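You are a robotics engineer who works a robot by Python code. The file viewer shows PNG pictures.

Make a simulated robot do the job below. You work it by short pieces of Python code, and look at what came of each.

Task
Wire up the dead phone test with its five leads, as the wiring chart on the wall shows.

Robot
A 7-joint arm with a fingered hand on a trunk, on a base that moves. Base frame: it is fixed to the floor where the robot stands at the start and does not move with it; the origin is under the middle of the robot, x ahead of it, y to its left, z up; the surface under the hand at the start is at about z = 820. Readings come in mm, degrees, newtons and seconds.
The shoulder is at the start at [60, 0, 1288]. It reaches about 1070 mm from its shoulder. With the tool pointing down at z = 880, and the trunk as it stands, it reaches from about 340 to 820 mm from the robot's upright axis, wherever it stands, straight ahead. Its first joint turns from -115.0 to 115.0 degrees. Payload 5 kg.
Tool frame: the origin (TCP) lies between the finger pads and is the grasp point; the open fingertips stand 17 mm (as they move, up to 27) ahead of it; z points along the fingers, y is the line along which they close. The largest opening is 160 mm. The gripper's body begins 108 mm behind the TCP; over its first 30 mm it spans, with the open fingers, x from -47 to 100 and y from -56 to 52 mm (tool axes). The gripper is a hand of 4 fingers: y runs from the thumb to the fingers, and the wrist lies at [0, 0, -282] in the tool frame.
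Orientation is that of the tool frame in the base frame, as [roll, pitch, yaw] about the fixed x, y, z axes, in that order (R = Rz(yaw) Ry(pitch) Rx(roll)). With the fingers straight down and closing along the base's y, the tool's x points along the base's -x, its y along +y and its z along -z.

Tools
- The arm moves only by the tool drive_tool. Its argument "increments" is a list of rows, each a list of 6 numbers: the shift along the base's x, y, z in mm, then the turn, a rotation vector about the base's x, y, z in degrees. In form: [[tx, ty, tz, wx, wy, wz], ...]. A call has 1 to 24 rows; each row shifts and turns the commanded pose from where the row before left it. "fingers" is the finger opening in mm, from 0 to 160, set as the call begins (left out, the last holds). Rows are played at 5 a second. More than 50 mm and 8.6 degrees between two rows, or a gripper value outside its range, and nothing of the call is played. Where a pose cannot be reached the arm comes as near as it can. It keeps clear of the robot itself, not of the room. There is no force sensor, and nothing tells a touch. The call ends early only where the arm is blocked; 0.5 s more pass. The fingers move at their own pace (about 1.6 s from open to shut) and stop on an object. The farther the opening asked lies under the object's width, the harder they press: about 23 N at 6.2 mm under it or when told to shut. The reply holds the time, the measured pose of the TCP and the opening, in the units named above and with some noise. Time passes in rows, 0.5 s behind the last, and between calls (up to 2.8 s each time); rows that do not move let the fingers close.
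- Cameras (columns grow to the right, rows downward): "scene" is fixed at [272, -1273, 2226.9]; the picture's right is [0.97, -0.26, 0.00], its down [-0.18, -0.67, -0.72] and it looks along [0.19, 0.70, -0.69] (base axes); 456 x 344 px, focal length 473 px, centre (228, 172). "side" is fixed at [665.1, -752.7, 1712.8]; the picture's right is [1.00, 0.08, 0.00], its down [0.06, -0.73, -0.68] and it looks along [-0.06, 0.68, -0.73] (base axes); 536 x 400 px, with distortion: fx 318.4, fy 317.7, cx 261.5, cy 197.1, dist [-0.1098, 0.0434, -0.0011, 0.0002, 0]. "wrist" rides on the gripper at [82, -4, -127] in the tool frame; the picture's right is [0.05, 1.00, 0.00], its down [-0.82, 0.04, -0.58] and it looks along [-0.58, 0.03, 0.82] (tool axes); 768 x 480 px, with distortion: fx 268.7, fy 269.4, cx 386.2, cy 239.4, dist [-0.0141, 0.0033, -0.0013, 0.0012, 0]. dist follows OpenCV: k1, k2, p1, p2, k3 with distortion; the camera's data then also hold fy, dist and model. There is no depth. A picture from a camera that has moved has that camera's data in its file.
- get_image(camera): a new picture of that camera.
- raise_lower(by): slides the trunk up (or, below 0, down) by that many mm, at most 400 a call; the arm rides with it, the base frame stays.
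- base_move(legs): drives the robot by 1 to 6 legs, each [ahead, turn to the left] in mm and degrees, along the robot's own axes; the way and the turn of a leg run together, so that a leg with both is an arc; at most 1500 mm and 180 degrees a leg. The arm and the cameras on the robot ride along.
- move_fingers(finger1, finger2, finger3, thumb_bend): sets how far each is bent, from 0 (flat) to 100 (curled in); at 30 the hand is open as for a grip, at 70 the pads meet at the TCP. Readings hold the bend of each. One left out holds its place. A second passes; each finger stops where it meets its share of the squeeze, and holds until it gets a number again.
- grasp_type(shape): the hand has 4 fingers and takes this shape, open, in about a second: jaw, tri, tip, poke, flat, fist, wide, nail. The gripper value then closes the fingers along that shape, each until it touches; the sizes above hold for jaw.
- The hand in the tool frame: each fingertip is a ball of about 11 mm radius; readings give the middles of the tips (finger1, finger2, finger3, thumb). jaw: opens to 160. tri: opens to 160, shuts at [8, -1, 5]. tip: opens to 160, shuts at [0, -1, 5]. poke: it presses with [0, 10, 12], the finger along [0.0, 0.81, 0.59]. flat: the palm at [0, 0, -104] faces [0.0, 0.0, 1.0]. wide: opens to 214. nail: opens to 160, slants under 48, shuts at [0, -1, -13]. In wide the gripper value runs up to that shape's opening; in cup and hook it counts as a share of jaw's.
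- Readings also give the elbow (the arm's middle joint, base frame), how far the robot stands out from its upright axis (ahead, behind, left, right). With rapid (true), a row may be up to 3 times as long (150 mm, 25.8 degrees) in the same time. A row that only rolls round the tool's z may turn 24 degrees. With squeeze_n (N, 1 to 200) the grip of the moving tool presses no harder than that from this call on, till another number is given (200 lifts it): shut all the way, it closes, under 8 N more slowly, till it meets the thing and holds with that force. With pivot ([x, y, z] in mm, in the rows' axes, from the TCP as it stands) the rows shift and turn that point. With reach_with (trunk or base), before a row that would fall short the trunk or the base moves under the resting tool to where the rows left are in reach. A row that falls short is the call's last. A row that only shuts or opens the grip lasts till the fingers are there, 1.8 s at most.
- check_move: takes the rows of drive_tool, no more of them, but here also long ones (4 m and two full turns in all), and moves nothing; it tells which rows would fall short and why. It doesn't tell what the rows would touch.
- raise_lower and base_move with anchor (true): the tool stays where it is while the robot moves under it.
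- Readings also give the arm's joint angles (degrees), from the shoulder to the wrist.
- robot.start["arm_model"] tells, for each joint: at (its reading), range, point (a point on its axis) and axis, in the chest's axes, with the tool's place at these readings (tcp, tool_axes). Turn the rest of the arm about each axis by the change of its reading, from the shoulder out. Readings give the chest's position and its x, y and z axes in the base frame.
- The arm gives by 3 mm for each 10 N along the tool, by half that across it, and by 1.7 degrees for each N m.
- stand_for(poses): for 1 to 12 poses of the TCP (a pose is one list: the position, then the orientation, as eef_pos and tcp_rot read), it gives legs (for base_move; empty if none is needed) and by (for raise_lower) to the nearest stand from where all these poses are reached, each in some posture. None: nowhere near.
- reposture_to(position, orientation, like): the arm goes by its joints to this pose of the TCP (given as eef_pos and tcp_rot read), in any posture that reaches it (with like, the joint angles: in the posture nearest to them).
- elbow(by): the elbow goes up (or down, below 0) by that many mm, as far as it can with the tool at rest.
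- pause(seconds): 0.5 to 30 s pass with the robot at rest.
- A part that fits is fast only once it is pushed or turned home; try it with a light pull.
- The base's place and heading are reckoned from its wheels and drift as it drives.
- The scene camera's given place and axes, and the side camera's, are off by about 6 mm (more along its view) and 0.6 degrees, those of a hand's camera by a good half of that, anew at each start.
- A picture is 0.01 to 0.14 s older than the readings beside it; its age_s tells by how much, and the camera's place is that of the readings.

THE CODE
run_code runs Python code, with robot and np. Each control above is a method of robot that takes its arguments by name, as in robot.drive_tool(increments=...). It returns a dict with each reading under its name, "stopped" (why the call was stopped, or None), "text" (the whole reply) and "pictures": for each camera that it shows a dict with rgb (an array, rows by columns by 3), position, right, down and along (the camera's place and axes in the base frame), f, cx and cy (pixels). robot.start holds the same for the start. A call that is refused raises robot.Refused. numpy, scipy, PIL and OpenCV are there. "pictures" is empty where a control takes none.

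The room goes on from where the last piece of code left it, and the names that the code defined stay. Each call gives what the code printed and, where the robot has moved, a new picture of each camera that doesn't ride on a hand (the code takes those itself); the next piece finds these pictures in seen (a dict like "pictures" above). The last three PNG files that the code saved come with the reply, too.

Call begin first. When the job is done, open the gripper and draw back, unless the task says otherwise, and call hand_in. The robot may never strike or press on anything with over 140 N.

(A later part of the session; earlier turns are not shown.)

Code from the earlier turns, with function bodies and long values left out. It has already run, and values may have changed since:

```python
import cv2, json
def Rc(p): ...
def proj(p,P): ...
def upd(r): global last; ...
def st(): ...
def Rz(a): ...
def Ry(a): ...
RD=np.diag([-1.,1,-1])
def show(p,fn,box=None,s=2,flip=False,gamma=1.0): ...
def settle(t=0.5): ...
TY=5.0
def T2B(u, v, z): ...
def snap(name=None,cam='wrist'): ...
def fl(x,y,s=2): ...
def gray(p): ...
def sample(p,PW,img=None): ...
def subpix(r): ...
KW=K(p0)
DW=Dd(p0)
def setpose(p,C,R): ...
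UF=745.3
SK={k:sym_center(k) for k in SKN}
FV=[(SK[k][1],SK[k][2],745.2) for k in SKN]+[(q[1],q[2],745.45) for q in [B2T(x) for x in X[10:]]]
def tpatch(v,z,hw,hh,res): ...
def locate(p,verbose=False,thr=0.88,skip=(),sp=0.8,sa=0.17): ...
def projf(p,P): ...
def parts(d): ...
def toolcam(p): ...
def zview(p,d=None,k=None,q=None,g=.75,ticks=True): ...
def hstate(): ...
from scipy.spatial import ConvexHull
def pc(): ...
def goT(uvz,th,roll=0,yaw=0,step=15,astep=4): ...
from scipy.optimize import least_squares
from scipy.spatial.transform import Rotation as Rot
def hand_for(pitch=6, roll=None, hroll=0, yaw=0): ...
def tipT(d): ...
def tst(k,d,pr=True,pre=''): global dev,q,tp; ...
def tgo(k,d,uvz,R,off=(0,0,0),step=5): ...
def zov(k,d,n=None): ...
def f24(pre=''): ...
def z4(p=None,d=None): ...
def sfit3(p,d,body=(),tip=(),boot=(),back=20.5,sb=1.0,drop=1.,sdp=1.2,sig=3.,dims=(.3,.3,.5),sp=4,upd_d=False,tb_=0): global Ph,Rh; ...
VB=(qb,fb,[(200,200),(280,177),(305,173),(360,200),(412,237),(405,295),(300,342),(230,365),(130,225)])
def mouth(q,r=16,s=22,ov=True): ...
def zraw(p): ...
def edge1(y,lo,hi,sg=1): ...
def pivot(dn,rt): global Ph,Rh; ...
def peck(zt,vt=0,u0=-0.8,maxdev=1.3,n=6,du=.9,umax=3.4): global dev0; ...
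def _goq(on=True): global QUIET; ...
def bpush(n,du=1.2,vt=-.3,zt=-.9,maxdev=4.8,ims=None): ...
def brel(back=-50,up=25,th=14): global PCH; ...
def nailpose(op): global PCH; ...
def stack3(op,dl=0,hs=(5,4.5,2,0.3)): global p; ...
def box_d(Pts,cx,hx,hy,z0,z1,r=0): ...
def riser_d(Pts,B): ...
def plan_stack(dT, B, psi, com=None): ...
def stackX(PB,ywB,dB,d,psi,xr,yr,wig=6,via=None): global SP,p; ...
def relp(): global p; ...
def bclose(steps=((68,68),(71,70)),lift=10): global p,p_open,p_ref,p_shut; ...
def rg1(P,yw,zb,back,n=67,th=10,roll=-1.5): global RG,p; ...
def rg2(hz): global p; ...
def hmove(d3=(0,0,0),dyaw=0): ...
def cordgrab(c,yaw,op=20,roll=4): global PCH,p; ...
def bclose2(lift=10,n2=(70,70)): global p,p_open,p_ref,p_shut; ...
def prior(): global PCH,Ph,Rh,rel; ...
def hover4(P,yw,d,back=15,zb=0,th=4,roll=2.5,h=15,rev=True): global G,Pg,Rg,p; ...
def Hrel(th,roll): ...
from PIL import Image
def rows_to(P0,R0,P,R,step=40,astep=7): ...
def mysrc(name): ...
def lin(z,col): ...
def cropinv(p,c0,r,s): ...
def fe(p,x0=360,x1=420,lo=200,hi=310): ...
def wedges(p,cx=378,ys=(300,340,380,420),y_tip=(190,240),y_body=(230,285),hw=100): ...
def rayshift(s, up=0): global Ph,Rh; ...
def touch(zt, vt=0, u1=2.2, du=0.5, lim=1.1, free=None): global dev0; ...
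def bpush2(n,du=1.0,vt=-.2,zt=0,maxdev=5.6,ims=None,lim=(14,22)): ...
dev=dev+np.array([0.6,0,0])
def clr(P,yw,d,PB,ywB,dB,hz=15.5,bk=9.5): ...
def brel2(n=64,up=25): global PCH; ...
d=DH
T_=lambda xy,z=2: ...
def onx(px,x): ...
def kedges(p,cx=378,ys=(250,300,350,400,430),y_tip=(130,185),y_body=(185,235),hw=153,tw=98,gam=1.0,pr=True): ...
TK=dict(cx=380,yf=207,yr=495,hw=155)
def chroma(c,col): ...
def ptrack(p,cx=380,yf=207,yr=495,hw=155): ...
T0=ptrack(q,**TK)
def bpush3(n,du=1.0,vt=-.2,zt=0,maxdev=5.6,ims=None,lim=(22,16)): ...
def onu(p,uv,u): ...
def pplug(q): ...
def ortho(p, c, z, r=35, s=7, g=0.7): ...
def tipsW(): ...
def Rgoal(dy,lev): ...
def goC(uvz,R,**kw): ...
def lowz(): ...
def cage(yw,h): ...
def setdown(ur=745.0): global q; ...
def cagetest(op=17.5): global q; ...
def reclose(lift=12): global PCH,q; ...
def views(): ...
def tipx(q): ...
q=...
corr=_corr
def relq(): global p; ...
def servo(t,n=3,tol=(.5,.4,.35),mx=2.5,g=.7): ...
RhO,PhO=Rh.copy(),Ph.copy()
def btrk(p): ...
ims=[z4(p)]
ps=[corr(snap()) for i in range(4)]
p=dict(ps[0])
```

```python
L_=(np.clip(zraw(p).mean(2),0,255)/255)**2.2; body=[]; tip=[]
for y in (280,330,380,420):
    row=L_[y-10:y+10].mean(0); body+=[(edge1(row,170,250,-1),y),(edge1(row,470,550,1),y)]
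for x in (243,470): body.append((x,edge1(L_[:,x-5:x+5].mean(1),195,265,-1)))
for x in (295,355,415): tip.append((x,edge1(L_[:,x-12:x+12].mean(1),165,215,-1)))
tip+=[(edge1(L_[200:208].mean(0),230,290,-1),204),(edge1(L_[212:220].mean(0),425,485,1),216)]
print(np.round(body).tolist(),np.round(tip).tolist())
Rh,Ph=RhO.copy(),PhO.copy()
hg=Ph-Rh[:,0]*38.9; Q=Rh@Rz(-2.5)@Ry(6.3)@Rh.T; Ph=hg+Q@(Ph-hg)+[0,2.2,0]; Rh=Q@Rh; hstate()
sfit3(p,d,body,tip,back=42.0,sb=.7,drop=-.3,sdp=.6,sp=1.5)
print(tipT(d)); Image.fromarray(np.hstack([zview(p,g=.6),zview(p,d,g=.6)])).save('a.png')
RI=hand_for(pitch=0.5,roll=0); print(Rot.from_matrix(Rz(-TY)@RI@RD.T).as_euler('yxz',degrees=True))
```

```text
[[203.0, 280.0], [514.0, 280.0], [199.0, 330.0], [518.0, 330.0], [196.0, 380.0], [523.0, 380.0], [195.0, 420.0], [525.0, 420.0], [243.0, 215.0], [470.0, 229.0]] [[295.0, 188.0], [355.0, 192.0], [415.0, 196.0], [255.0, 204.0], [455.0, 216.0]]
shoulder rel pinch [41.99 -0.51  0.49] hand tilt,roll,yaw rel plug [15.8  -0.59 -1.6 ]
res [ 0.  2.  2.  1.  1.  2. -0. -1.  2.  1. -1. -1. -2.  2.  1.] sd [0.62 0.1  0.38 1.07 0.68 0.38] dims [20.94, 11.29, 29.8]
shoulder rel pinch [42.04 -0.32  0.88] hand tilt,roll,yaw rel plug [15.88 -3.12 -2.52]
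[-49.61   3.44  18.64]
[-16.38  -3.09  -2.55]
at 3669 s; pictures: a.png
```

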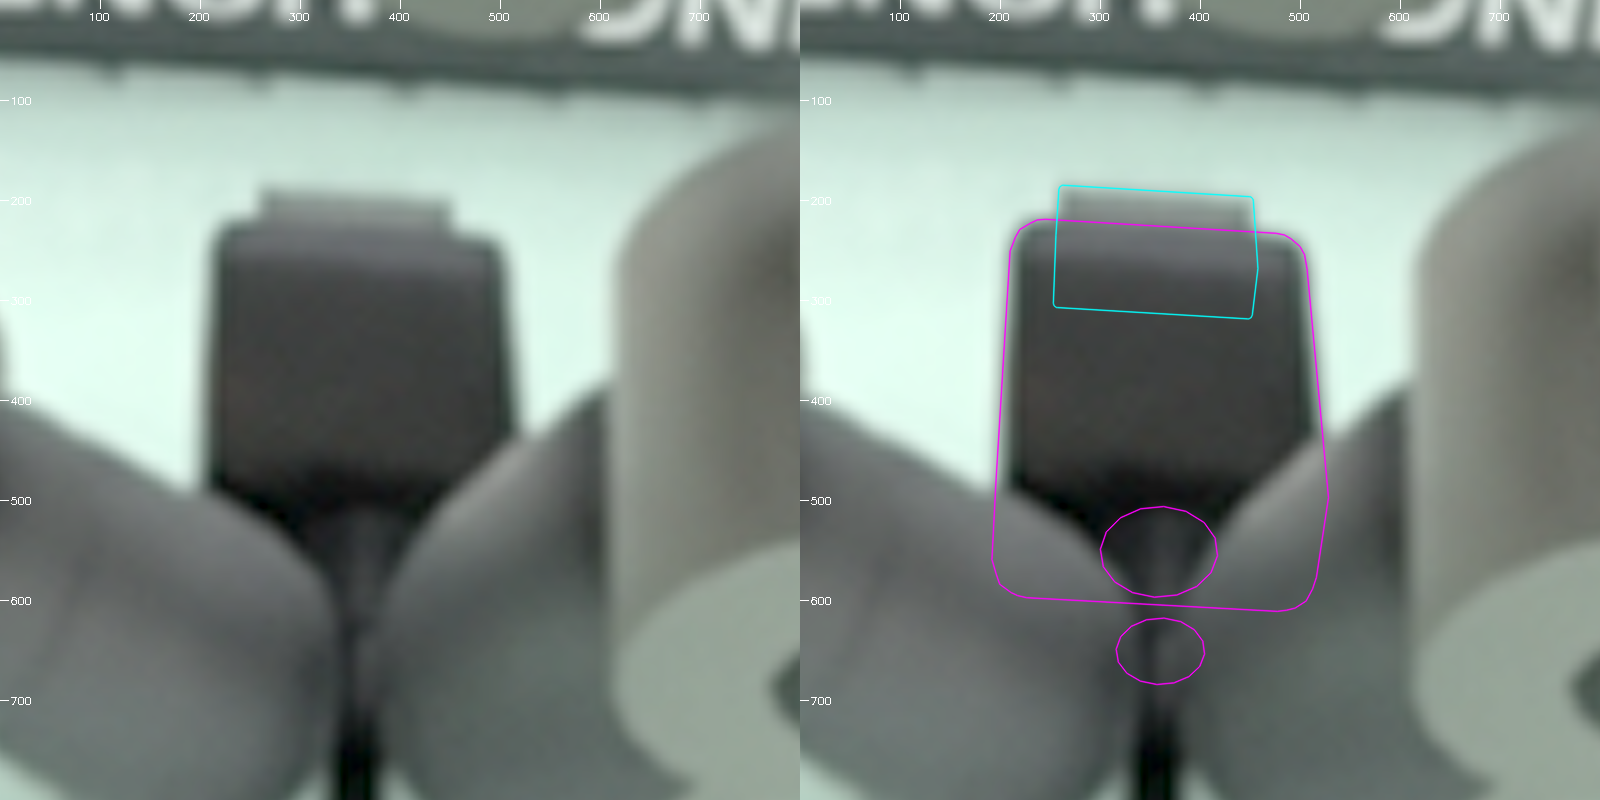

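```python
k='mon'; print(SK[k])
tgo(k,d,[-50,0,5],RI,step=8); tst(k,d); tgo(k,d,[-20,0,0],RI,off=dev); tst(k,d); st()
Image.fromarray(zov(k,d)).save('a.png'); show(q,'w.png',None,2,True)
```

```text
[ 745.2  -438.09  866.25]
 tip [-46.79   1.65   7.28] dev [3.21 1.65 2.28] rpy [ 0.5 -0.1  0.4] f3 72.7 n 3 [0.1, 13.4, 7.0] [-0.1, -12.3, 4.1]
 tip [-17.72  -0.21  -1.19] dev [5.49 1.44 1.09] rpy [ 0.6 -0.1  0.6] f3 42.4 n 3 [0.1, 13.4, 7.0] [-0.1, -12.3, 4.1]
t 3673.5 pos [709.8, -378.7, 869.6] rot [-177.3, 15.9, -176.3] w 128.3 J [53.8, 76.8, 39.5, 65.6, -60.6, 43.9, -113.3] elb [305.1, -292.6, 1353.3] chest [0.7, -0.1, 1293.3]
at 3673 s; pictures: scene, side, a.png, w.png
```

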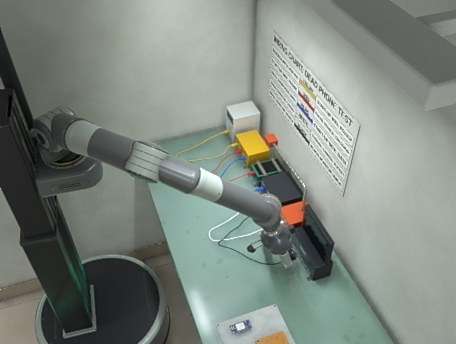

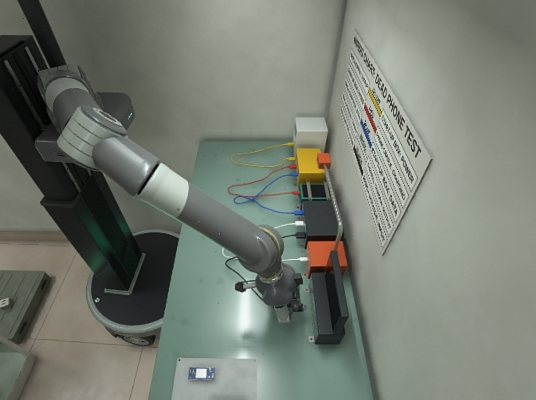

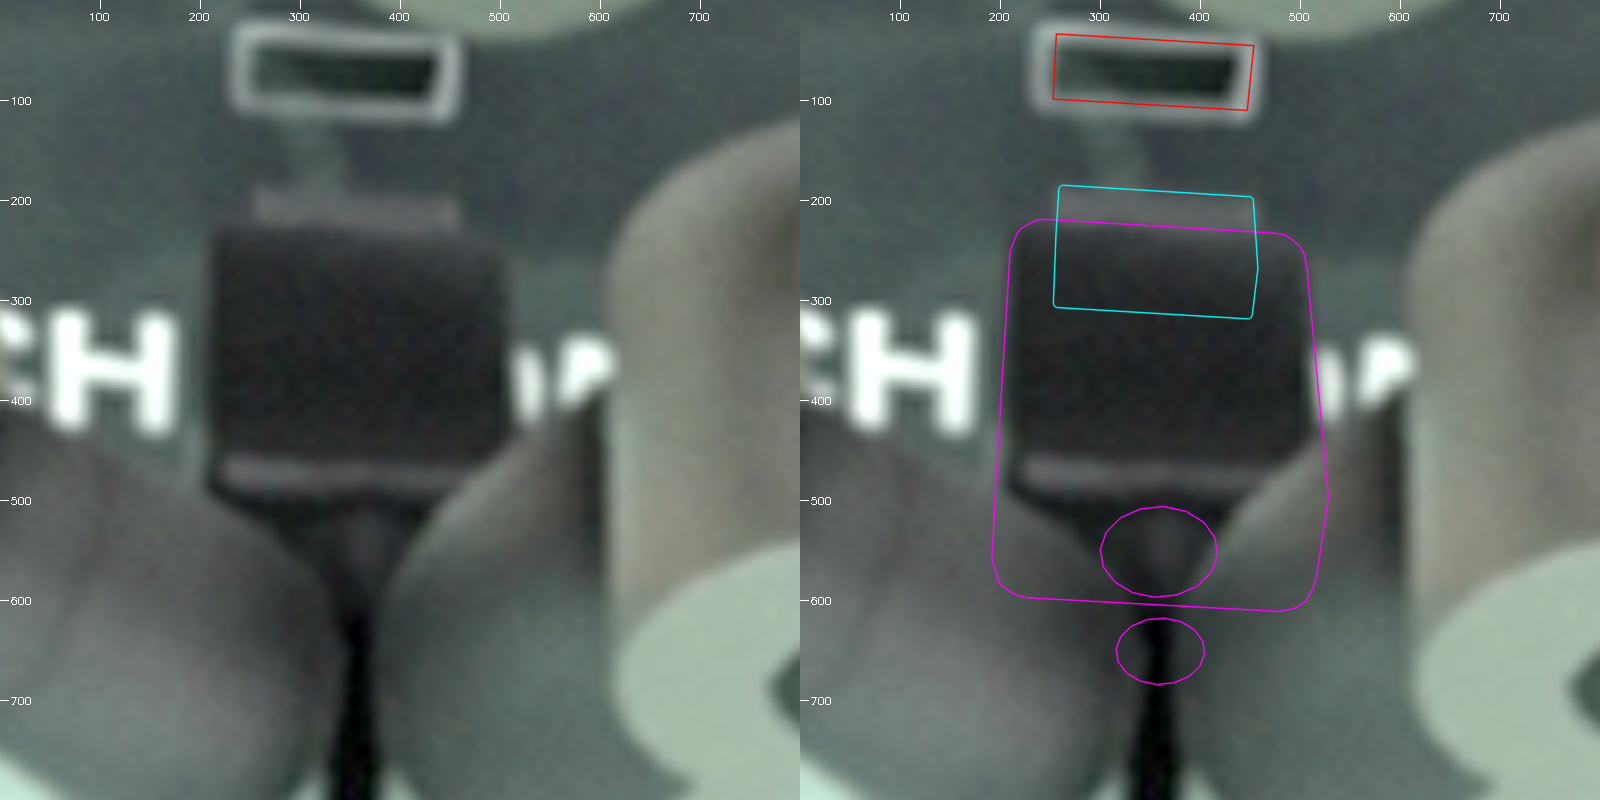

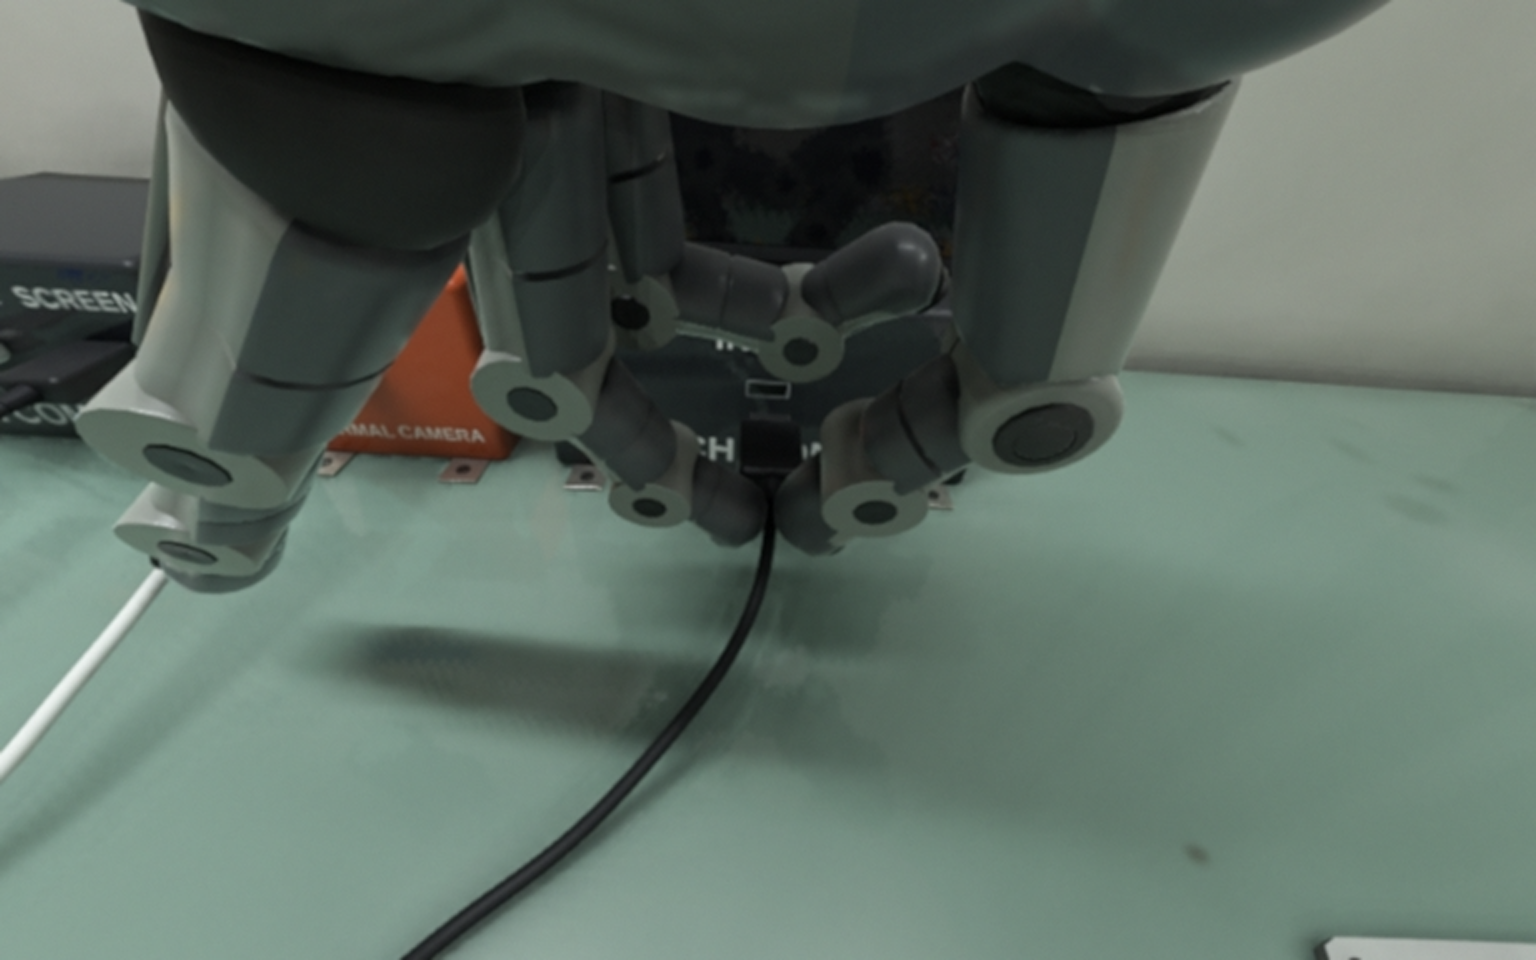

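```python
print(mysrc('locate')[-1][1]); print(); print(mysrc('corr')[-2][1] if len(mysrc('corr'))>1 else mysrc('corr')[-1][1])
import inspect
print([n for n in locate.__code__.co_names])
```

```text
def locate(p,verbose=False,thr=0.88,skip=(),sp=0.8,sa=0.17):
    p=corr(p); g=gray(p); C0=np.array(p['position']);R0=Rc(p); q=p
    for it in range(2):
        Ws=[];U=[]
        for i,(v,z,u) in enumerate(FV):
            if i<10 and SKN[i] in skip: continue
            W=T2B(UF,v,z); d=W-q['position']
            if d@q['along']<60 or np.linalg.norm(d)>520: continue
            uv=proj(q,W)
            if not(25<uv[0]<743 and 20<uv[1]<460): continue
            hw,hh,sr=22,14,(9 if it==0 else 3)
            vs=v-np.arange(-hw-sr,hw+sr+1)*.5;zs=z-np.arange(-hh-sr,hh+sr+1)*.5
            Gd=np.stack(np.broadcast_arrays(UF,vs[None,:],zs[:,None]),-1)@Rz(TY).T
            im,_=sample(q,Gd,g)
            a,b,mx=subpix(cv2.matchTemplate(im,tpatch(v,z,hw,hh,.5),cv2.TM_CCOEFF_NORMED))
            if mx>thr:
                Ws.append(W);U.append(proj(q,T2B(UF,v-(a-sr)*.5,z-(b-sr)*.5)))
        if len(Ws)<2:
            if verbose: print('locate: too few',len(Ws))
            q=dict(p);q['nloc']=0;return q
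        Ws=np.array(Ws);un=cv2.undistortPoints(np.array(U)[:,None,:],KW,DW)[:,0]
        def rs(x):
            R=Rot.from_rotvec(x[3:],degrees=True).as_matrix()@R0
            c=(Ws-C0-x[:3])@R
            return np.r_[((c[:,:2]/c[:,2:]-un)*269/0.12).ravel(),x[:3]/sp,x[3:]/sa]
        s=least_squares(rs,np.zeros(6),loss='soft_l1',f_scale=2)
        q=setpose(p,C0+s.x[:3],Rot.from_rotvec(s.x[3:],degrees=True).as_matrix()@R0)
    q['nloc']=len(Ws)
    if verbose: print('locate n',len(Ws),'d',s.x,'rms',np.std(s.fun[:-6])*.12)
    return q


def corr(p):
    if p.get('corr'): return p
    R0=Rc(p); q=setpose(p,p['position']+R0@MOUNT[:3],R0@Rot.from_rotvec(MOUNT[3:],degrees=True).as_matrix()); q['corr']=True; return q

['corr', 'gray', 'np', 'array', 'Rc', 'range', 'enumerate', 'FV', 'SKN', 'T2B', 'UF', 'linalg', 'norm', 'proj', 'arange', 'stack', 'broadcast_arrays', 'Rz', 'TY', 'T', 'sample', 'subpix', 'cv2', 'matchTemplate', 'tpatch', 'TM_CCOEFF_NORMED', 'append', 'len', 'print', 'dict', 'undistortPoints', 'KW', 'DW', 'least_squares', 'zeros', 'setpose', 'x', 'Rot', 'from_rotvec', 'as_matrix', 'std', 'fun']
at 3673 s; pictures: none, as the robot has not moved
```

```python
print(mysrc('tpatch')[-1][1]); print(mysrc('sample')[-1][1]); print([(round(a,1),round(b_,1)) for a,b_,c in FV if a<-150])
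vs=-300-np.arange(0,960)*.25; zs=905-np.arange(0,350)*.25
Gd=np.stack(np.broadcast_arrays(UF,vs[None,:],zs[:,None]),-1)@Rz(TY).T
im,_=sample(q,Gd,gray(q)); tm=tpatch(-300-479.5*.25,905-174.5*.25,480,175,.25)
nz=lambda a:(np.clip(a/np.percentile(a,99.5),0,1)**.7*255).astype(np.uint8)
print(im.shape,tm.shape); Image.fromarray(np.vstack([nz(im),nz(tm[:350,:960])])).resize((1440,1050)).save('a.png')
```

```text
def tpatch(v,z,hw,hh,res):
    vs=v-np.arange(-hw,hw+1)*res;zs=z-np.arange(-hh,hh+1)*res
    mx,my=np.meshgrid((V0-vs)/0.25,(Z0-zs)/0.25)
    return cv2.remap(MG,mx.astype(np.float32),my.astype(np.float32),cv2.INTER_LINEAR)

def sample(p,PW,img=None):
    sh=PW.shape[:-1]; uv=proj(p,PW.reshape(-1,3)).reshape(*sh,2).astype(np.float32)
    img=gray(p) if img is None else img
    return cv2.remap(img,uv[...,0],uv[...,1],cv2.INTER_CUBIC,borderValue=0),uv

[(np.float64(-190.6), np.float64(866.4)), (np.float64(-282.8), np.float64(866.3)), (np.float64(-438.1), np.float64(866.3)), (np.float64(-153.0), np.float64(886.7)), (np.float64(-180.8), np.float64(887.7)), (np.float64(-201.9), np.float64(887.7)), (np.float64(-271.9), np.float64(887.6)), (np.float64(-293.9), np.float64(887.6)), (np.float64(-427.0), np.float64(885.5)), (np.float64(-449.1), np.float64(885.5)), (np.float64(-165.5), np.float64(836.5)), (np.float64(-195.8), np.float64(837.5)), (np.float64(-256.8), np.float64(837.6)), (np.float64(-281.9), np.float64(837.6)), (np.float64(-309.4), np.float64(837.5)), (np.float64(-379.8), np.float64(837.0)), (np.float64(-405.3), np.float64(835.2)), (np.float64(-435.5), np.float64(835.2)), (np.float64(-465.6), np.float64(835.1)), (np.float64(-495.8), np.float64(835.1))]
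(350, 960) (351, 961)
at 3673 s; pictures: a.png
```

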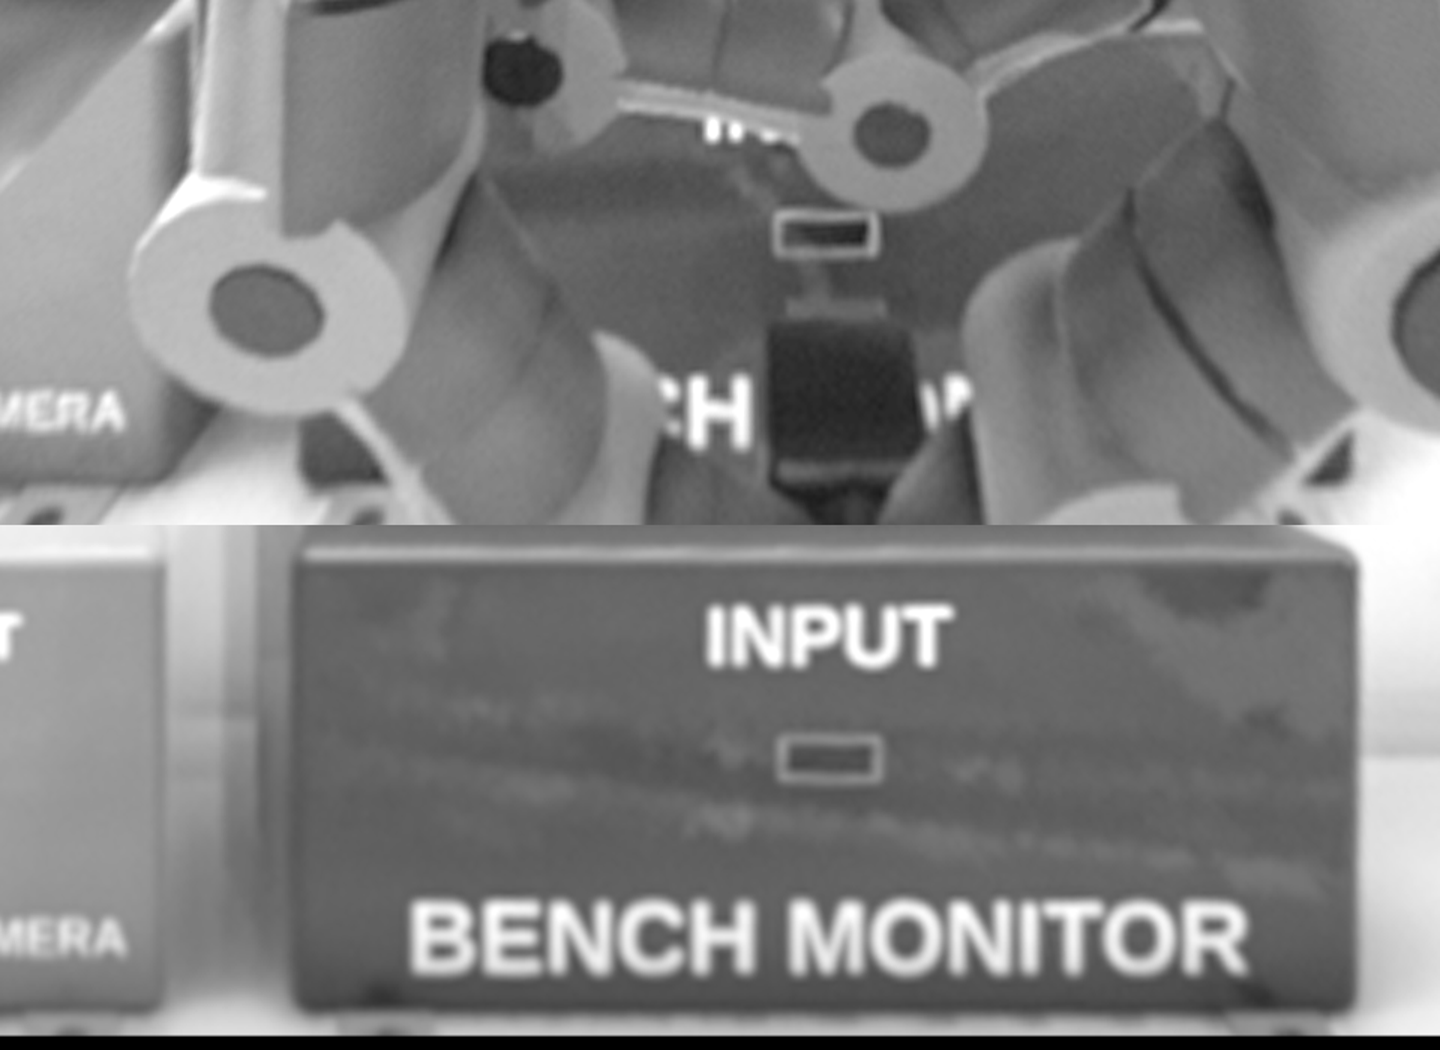

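```python
win=np.array([(617,354),(640,356),(674,339),(690,337),(755,352),(762,373),(784,386),(817,386),(841,368),(850,340),(920,319),(946,316),(951,338),(897,377),(857,396),(832,405),(818,428),(816,455),(803,465),(740,465),(703,453),(696,427),(674,414),(644,383)],float)
def winmask(p):
    m=np.zeros((480,768),np.uint8); cv2.fillPoly(m,[np.round(np.array([fl(x,y,2) for x,y in win])).astype(np.int32)],1)
    tc=toolcam(p)
    for pp in parts(d)[:2]:
        uv=projf(tc,pp@Rh.T+Ph); h=ConvexHull(uv).vertices; mm=np.zeros_like(m); cv2.fillPoly(mm,[np.round(uv[h]).astype(np.int32)],1); m[cv2.dilate(mm,np.ones((5,5),np.uint8))>0]=0
    return cv2.erode(m,np.ones((3,3),np.uint8)).astype(np.float32)
FM=[(-438.1,866.3,22,13),(-424.5,886.5,14,15),(-438.5,886.5,14,15),(-452,886.5,14,15),(-416,836,20,16),(-458,836,18,16)]
_locate0=locate
def locm(p,verbose=False,sp=1.0,sa=0.17):
    p=corr(p); g=gray(p); C0=np.array(p['position']);R0=Rc(p); q=p; wm=winmask(p)
    for it in range(3):
        Ws=[];U=[];Wt=[];nm=[]
        for (v,z,hw,hh,mk) in [(f[0],f[1],22,14,False) for f in FV if f[0]>-340]+[f+(True,) for f in FM]:
            W=T2B(UF,v,z); dd=W-q['position']
            if dd@q['along']<60 or np.linalg.norm(dd)>520: continue
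            uv=proj(q,W)
            if not(25<uv[0]<743 and 20<uv[1]<460): continue
            sr=(8,4,2)[it] if not mk else (6,3,2)[it]
            vs=v-np.arange(-hw-sr,hw+sr+1)*.5;zs=z-np.arange(-hh-sr,hh+sr+1)*.5
            Gd=np.stack(np.broadcast_arrays(UF,vs[None,:],zs[:,None]),-1)@Rz(TY).T
            im,_=sample(q,Gd,g); tm=tpatch(v,z,hw,hh,.5)
            if mk:
                m_=(sample(q,Gd,wm)[0]>.9).astype(np.uint8); m_=cv2.erode(m_,np.ones((sr+1,sr+1),np.uint8))[sr:-sr,sr:-sr].astype(np.float32)
                gy,gx=np.gradient(tm); ex=(gx**2*m_).sum(); ey=(gy**2*m_).sum()
                if m_.sum()<120 or ex<.15*(gx**2).sum() or ey<.15*(gy**2).sum(): continue
                cc=np.nan_to_num(cv2.matchTemplate(im,tm,cv2.TM_CCOEFF_NORMED,mask=m_),nan=0,posinf=0,neginf=0)
            else: cc=cv2.matchTemplate(im,tm,cv2.TM_CCOEFF_NORMED)
            a,b,mx=subpix(cc)
            if mx>(.88 if not mk else (.6 if z==866.3 else .85)):
                Ws.append(W);U.append(proj(q,T2B(UF,v-(a-sr)*.5,z-(b-sr)*.5))); nm.append((round(float(v)),round(float(z)),round(float(mx),2)))
        if len(Ws)<2: q=dict(p);q['nloc']=0;return q
        Ws=np.array(Ws);un=cv2.undistortPoints(np.array(U)[:,None,:],KW,DW)[:,0]
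        def rs(x):
            R=Rot.from_rotvec(x[3:],degrees=True).as_matrix()@R0
            c=(Ws-C0-x[:3])@R
            return np.r_[((c[:,:2]/c[:,2:]-un)*269/0.15).ravel(),x[:3]/sp,x[3:]/sa]
        s=least_squares(rs,np.zeros(6),loss='soft_l1',f_scale=2)
        q=setpose(p,C0+s.x[:3],Rot.from_rotvec(s.x[3:],degrees=True).as_matrix()@R0)
    q['nloc']=len(Ws)
    if verbose: print(nm,'d',s.x.round(2),'res px',(s.fun[:-6]*.15).round(2))
    return q
def locate(p,**kw): return locm(p,verbose=VB)
VB=True
for i in range(3): settle(); tst(k,d)
Image.fromarray(zov(k,d)).save('a.png')
```

```text
[(-202, 888, 0.93), (-282, 838, 0.94), (-309, 837, 0.97), (-438, 866, 0.94), (-416, 836, 0.99)] d [-0.94 -0.02  1.06 -0.06 -0.02 -0.01] res px [-0.05 -0.1   0.18  0.14  0.03  0.01 -0.14 -0.01  0.01 -0.  ]
 tip [-18.47  -0.62  -0.66] dev [4.74 1.02 1.62] rpy [ 0.5 -0.   0.4] f3 43.2 n 5 [0.1, 13.4, 7.0] [-0.1, -12.3, 4.1]
[(-202, 888, 0.94), (-282, 838, 0.94), (-309, 837, 0.97), (-438, 866, 0.94), (-416, 836, 0.99)] d [-0.94 -0.03  1.04 -0.06 -0.02 -0.01] res px [-0.05 -0.1   0.17  0.14  0.03  0.01 -0.12 -0.   -0.   -0.01]
 tip [-18.48  -0.62  -0.69] dev [4.73 1.02 1.59] rpy [ 0.5 -0.   0.4] f3 43.2 n 5 [0.1, 13.4, 7.0] [-0.1, -12.3, 4.1]
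[(-202, 888, 0.93), (-282, 838, 0.94), (-309, 837, 0.97), (-438, 866, 0.94), (-416, 836, 0.99)] d [-0.94 -0.02  1.05 -0.06 -0.02 -0.01] res px [-0.05 -0.1   0.17  0.14  0.03  0.01 -0.13 -0.01  0.01 -0.01]
 tip [-18.47  -0.61  -0.68] dev [4.73 1.03 1.6 ] rpy [ 0.5 -0.   0.4] f3 43.2 n 5 [0.1, 13.4, 7.0] [-0.1, -12.3, 4.1]
at 3675 s; pictures: scene, side, a.png
```

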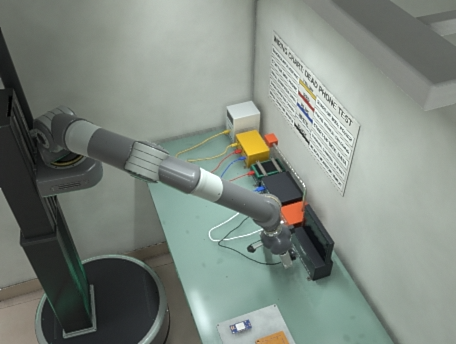

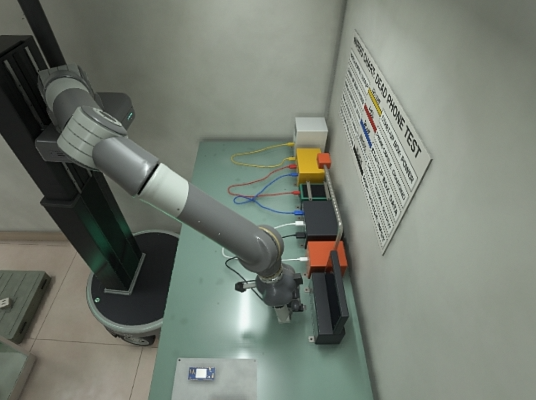

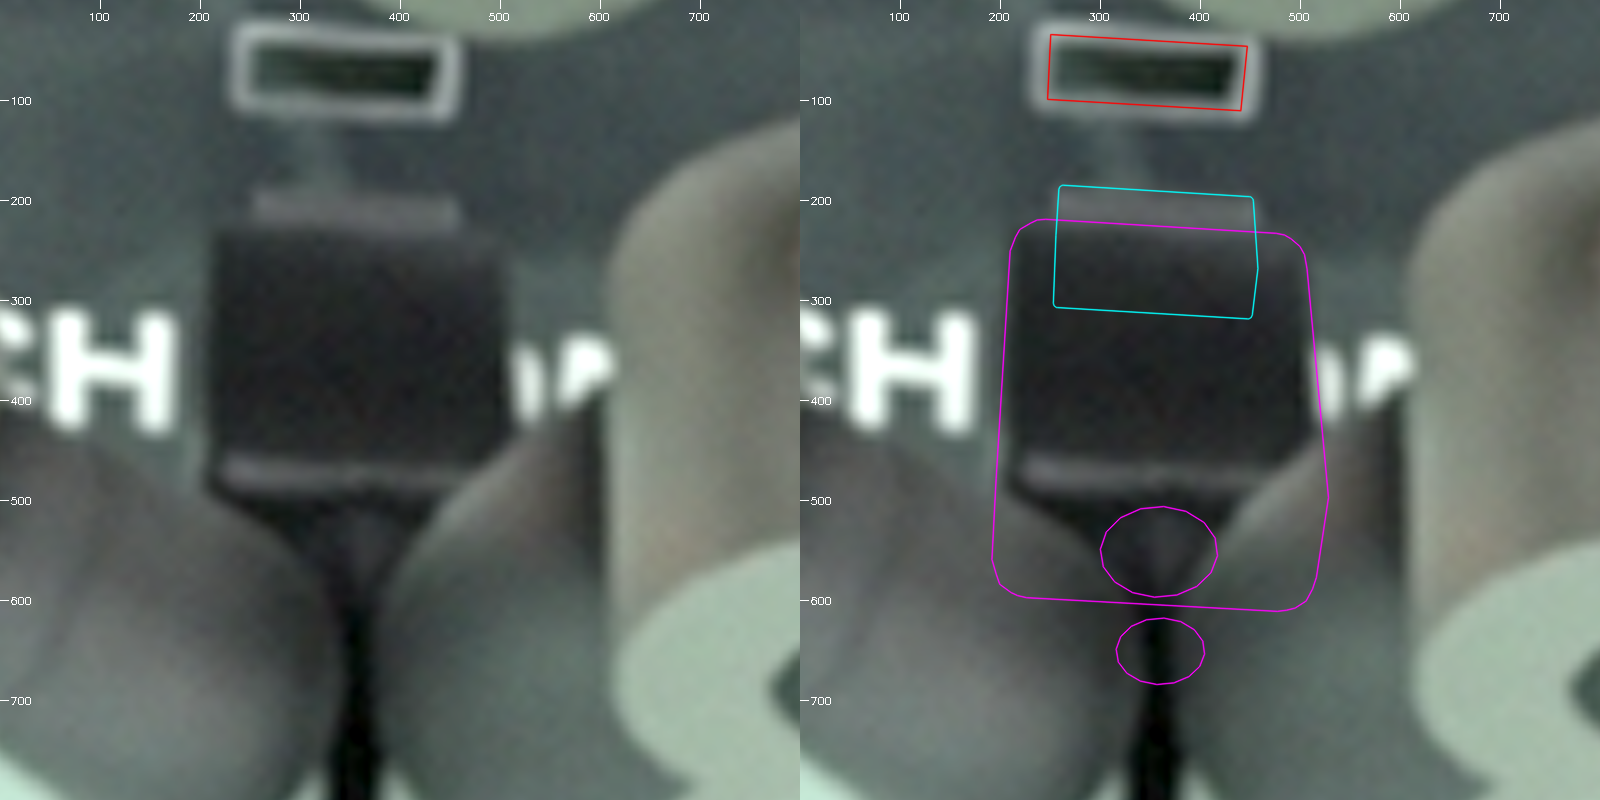

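```python
for n in ('ptrack','tgo','tst','touch','bpush3','brel2','rayshift','locm','pst','over','goT'):
    try:
        print(mysrc(n)[-1][1]); print('-----')
    except Exception as e: print(n,e)
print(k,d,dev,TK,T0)
```

```text
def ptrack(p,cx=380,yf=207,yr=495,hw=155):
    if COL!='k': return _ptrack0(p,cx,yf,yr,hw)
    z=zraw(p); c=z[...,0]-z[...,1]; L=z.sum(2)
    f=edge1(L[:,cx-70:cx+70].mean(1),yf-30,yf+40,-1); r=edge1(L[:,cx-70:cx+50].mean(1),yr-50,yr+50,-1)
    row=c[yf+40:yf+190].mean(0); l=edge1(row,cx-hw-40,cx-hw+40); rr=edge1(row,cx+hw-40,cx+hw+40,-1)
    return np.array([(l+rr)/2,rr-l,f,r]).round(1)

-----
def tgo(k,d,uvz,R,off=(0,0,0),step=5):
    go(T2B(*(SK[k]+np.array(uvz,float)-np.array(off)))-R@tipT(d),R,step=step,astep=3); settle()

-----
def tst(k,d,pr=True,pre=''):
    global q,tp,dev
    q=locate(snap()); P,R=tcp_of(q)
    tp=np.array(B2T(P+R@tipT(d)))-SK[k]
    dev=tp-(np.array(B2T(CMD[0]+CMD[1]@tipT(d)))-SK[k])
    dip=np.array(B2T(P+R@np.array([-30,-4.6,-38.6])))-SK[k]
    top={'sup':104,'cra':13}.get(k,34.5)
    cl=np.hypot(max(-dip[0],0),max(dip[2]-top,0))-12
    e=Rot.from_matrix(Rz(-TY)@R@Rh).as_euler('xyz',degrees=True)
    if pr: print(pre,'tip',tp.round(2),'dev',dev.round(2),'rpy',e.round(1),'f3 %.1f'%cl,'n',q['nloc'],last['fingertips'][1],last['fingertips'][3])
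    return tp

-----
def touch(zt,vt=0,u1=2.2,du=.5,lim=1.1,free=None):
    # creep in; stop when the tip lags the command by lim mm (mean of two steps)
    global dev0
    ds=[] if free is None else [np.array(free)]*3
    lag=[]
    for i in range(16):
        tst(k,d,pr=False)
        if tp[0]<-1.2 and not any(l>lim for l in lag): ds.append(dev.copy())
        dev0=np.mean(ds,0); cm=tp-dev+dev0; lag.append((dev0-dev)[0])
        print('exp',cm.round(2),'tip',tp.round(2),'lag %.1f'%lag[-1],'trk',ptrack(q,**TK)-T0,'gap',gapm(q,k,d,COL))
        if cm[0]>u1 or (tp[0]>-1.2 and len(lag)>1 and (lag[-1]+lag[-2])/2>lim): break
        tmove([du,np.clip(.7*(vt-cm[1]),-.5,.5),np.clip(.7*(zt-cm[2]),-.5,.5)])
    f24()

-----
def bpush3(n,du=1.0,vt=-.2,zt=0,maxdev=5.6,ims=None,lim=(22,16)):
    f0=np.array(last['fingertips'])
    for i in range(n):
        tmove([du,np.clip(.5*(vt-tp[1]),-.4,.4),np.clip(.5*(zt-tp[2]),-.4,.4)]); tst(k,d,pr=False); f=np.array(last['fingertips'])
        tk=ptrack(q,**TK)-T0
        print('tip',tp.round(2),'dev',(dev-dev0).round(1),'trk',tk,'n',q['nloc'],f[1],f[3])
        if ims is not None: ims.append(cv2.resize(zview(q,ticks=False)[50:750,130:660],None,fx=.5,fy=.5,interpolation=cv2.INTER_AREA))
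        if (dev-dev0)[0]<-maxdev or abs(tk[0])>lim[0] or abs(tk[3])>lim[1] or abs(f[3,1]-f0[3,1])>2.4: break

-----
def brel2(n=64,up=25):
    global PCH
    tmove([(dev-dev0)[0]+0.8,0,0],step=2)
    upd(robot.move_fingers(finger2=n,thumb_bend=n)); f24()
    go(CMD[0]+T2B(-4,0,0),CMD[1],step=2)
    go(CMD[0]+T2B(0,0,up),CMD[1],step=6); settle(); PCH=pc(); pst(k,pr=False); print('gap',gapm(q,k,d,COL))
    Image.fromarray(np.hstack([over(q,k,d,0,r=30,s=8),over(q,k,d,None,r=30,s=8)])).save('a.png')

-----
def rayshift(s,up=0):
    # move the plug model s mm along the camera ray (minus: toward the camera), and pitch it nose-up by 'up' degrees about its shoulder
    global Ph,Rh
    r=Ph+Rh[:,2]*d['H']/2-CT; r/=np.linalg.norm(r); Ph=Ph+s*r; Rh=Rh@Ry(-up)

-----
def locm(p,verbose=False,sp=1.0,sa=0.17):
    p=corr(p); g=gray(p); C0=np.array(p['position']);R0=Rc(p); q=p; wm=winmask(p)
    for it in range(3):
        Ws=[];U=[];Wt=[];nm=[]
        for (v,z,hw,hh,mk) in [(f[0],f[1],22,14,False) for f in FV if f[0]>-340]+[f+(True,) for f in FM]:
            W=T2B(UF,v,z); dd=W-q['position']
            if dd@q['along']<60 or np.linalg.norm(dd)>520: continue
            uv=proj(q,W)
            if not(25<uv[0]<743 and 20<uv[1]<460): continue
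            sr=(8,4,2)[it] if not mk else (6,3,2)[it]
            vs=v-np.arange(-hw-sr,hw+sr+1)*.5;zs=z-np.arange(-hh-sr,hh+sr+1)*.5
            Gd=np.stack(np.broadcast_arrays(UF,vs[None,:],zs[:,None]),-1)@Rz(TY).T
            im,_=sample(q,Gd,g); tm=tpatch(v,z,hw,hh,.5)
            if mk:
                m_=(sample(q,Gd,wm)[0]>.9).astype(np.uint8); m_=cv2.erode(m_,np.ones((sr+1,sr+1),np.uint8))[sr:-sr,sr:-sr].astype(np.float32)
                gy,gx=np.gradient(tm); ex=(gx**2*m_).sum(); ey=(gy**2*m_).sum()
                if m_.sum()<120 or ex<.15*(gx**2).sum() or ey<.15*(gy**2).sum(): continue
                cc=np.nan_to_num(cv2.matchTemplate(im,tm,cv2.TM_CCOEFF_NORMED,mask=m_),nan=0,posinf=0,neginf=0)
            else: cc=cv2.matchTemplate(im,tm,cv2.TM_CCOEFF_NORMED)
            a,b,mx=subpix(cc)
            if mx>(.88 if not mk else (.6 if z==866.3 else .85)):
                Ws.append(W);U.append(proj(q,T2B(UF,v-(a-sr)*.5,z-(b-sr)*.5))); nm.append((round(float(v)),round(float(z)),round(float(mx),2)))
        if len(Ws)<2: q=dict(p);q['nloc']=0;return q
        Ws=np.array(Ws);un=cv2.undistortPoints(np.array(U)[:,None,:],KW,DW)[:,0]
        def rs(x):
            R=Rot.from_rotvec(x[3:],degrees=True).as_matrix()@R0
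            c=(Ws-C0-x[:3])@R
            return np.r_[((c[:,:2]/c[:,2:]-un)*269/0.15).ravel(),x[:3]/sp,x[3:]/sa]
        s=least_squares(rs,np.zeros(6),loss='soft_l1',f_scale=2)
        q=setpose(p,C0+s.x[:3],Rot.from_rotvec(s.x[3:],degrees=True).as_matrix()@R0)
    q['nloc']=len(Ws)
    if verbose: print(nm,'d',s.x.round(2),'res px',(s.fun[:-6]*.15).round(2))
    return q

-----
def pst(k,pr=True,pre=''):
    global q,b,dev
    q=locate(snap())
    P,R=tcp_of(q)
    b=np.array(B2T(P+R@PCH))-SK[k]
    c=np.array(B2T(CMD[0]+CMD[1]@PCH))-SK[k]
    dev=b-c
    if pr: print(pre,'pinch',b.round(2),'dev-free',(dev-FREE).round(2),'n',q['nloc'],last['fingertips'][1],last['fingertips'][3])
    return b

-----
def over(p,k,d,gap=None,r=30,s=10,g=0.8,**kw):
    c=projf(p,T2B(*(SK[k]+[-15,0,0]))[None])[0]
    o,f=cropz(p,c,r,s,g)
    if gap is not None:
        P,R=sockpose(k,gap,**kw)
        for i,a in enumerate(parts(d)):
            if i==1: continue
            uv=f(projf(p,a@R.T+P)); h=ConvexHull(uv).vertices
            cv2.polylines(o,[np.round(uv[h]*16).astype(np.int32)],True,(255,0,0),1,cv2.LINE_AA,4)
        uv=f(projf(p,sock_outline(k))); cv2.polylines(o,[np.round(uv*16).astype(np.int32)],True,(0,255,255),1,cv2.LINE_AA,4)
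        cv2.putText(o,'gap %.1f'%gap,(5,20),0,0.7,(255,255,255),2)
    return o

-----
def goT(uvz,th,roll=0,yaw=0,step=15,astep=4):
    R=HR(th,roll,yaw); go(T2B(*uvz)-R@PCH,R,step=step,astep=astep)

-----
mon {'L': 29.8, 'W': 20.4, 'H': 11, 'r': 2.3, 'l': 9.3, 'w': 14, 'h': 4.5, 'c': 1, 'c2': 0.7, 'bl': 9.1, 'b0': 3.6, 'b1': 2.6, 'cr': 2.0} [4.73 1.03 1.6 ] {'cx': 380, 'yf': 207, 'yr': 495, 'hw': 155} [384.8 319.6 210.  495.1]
at 3675 s; pictures: none, as the robot has not moved
```

```python
VB=False
tst(k,d)
for n in ('zview','zraw','tmove','gapm'):
    print(mysrc(n)[-1][1]); print('-----')
TK=dict(cx=360,yf=225,yr=488,hw=157)
T0=ptrack(q,**TK); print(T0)
Image.fromarray(zview(q)).save('a.png')
Image.fromarray(q['rgb']).resize((1536,960),Image.BICUBIC).save('c.png')
```

```text
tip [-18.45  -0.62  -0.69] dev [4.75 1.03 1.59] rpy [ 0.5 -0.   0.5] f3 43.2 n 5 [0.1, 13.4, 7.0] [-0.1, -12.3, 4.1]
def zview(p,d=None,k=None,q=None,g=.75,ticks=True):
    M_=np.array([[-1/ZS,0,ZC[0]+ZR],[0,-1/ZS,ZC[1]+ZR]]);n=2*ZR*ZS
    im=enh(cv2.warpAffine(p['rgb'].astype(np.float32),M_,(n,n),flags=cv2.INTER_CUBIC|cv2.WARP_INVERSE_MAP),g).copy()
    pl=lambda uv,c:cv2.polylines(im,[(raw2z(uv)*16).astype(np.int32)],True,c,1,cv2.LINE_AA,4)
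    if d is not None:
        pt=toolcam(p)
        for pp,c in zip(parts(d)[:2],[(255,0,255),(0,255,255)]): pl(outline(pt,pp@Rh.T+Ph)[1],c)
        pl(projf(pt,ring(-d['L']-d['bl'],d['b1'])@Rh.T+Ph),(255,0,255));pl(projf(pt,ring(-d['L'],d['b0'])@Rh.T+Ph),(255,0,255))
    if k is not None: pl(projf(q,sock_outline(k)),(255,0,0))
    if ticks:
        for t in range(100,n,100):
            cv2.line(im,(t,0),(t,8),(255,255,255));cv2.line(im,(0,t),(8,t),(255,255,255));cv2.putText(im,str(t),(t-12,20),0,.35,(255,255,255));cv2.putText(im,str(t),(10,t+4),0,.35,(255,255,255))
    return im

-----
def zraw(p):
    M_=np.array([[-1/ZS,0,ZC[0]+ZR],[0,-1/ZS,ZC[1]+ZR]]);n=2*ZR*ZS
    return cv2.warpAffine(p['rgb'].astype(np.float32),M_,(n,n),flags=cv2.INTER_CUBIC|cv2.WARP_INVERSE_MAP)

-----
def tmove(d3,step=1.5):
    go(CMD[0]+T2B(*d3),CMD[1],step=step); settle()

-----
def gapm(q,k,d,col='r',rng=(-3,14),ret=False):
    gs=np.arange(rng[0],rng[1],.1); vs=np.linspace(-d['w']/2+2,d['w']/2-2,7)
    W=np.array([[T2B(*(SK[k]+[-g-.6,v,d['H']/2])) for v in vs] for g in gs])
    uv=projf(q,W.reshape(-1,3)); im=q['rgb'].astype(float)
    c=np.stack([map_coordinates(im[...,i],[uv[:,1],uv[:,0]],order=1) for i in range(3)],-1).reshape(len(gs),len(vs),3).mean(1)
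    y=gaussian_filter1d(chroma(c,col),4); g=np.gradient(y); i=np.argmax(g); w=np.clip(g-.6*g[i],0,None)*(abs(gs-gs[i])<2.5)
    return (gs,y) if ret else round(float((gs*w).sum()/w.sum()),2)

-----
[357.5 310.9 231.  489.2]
at 3675 s; pictures: a.png, c.png
```

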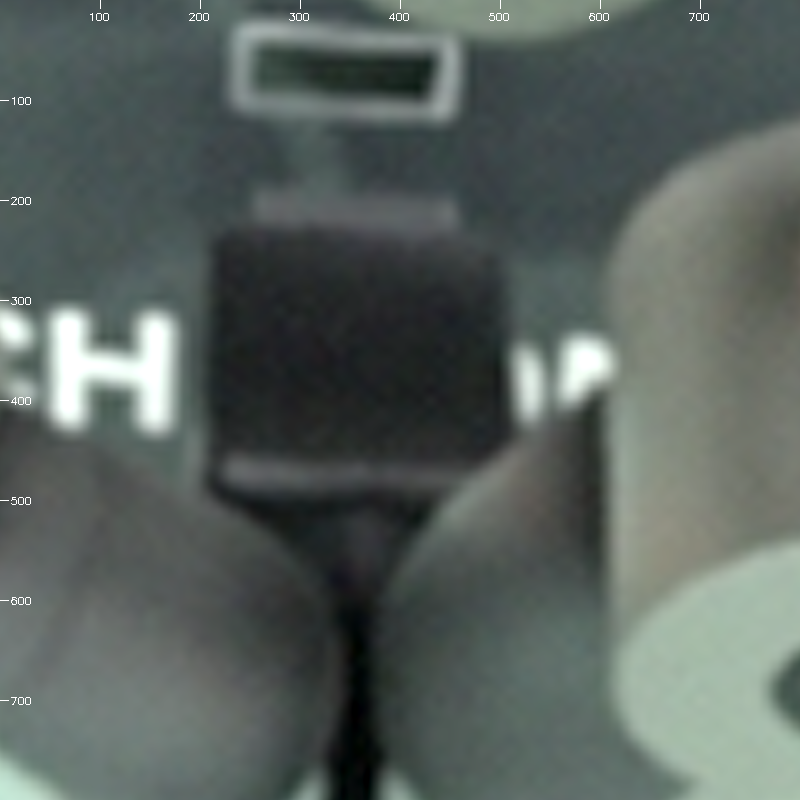

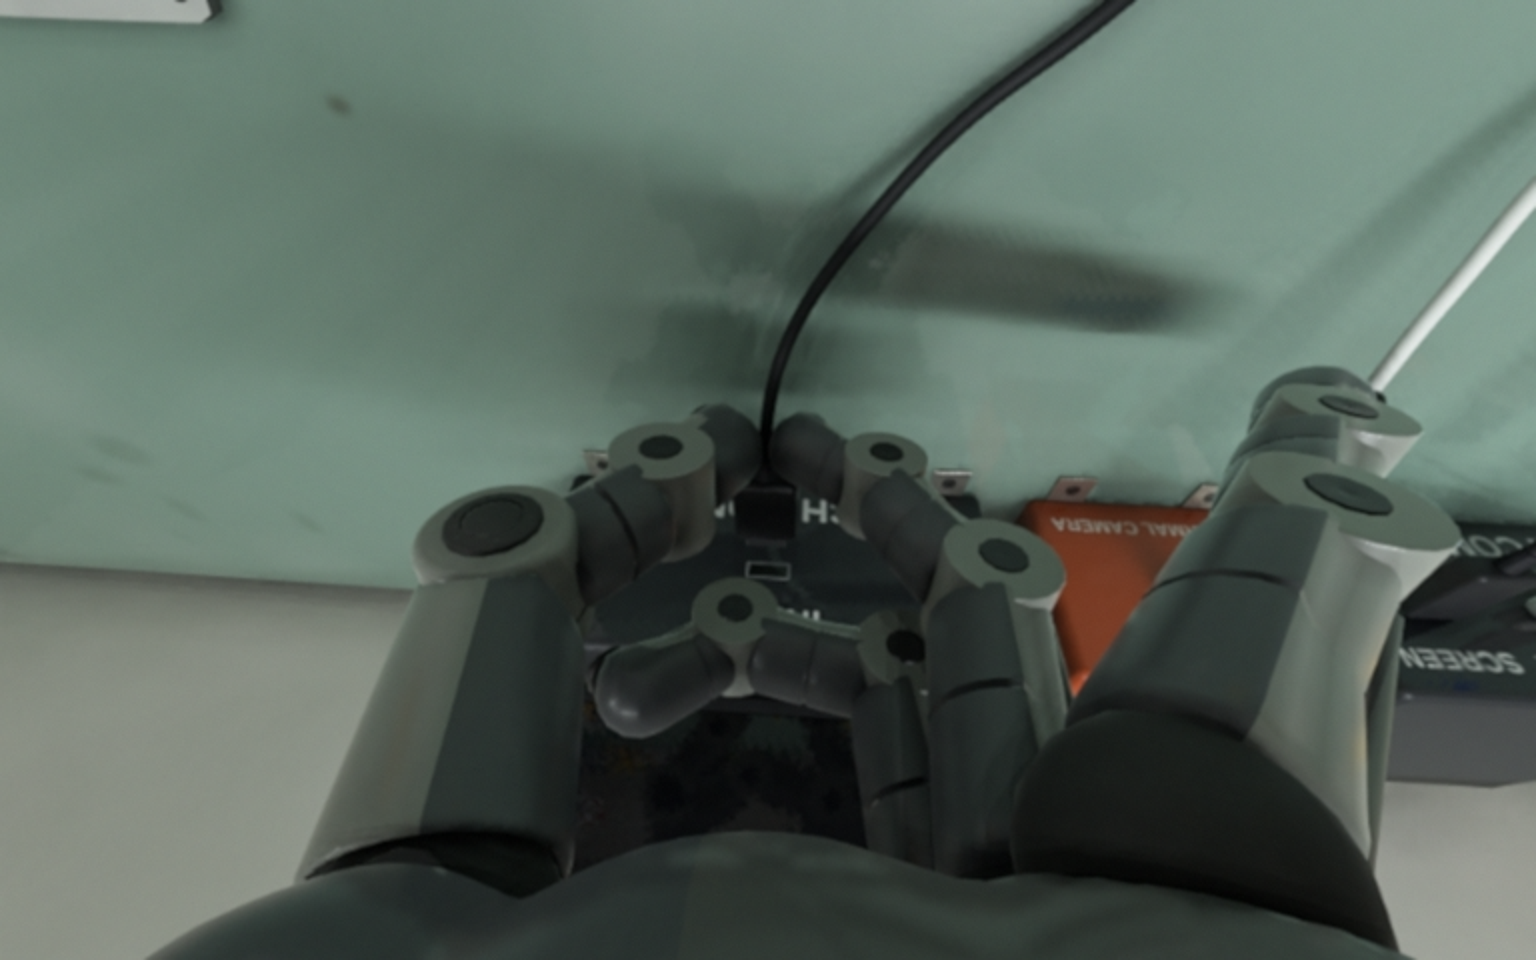

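```python
devs=[]
for u in (-12,-7,-3.5):
    tgo(k,d,[u,0,0],RI,off=dev,step=3); tst(k,d); devs.append(dev.copy()); print(ptrack(q,**TK)-T0)
Image.fromarray(np.hstack([zview(q,d,k,q),zview(q)])).save('a.png')
views()
```

```text
tip [-13.22  -0.07  -0.54] dev [3.53 0.96 1.05] rpy [ 0.5 -0.1  0.5] f3 38.3 n 5 [0.1, 13.4, 7.0] [-0.1, -12.3, 4.1]
[-2.   0.7 -0.4  0. ]
 tip [-7.21 -0.57  1.  ] dev [3.32 0.39 2.05] rpy [ 0.5 -0.   0.5] f3 33.1 n 5 [0.1, 13.4, 7.0] [-0.1, -12.3, 4.1]
[ 1.   2.4 -0.8 -0.2]
 tip [-2.7  -0.54 -0.07] dev [ 4.12 -0.15  1.98] rpy [0.5 0.1 0.5] f3 28.4 n 4 [0.1, 13.4, 7.0] [-0.1, -12.3, 4.1]
[  1.1 -12.5  -0.9  -0.1]
at 3679 s; pictures: scene, side, a.png, b.png
```

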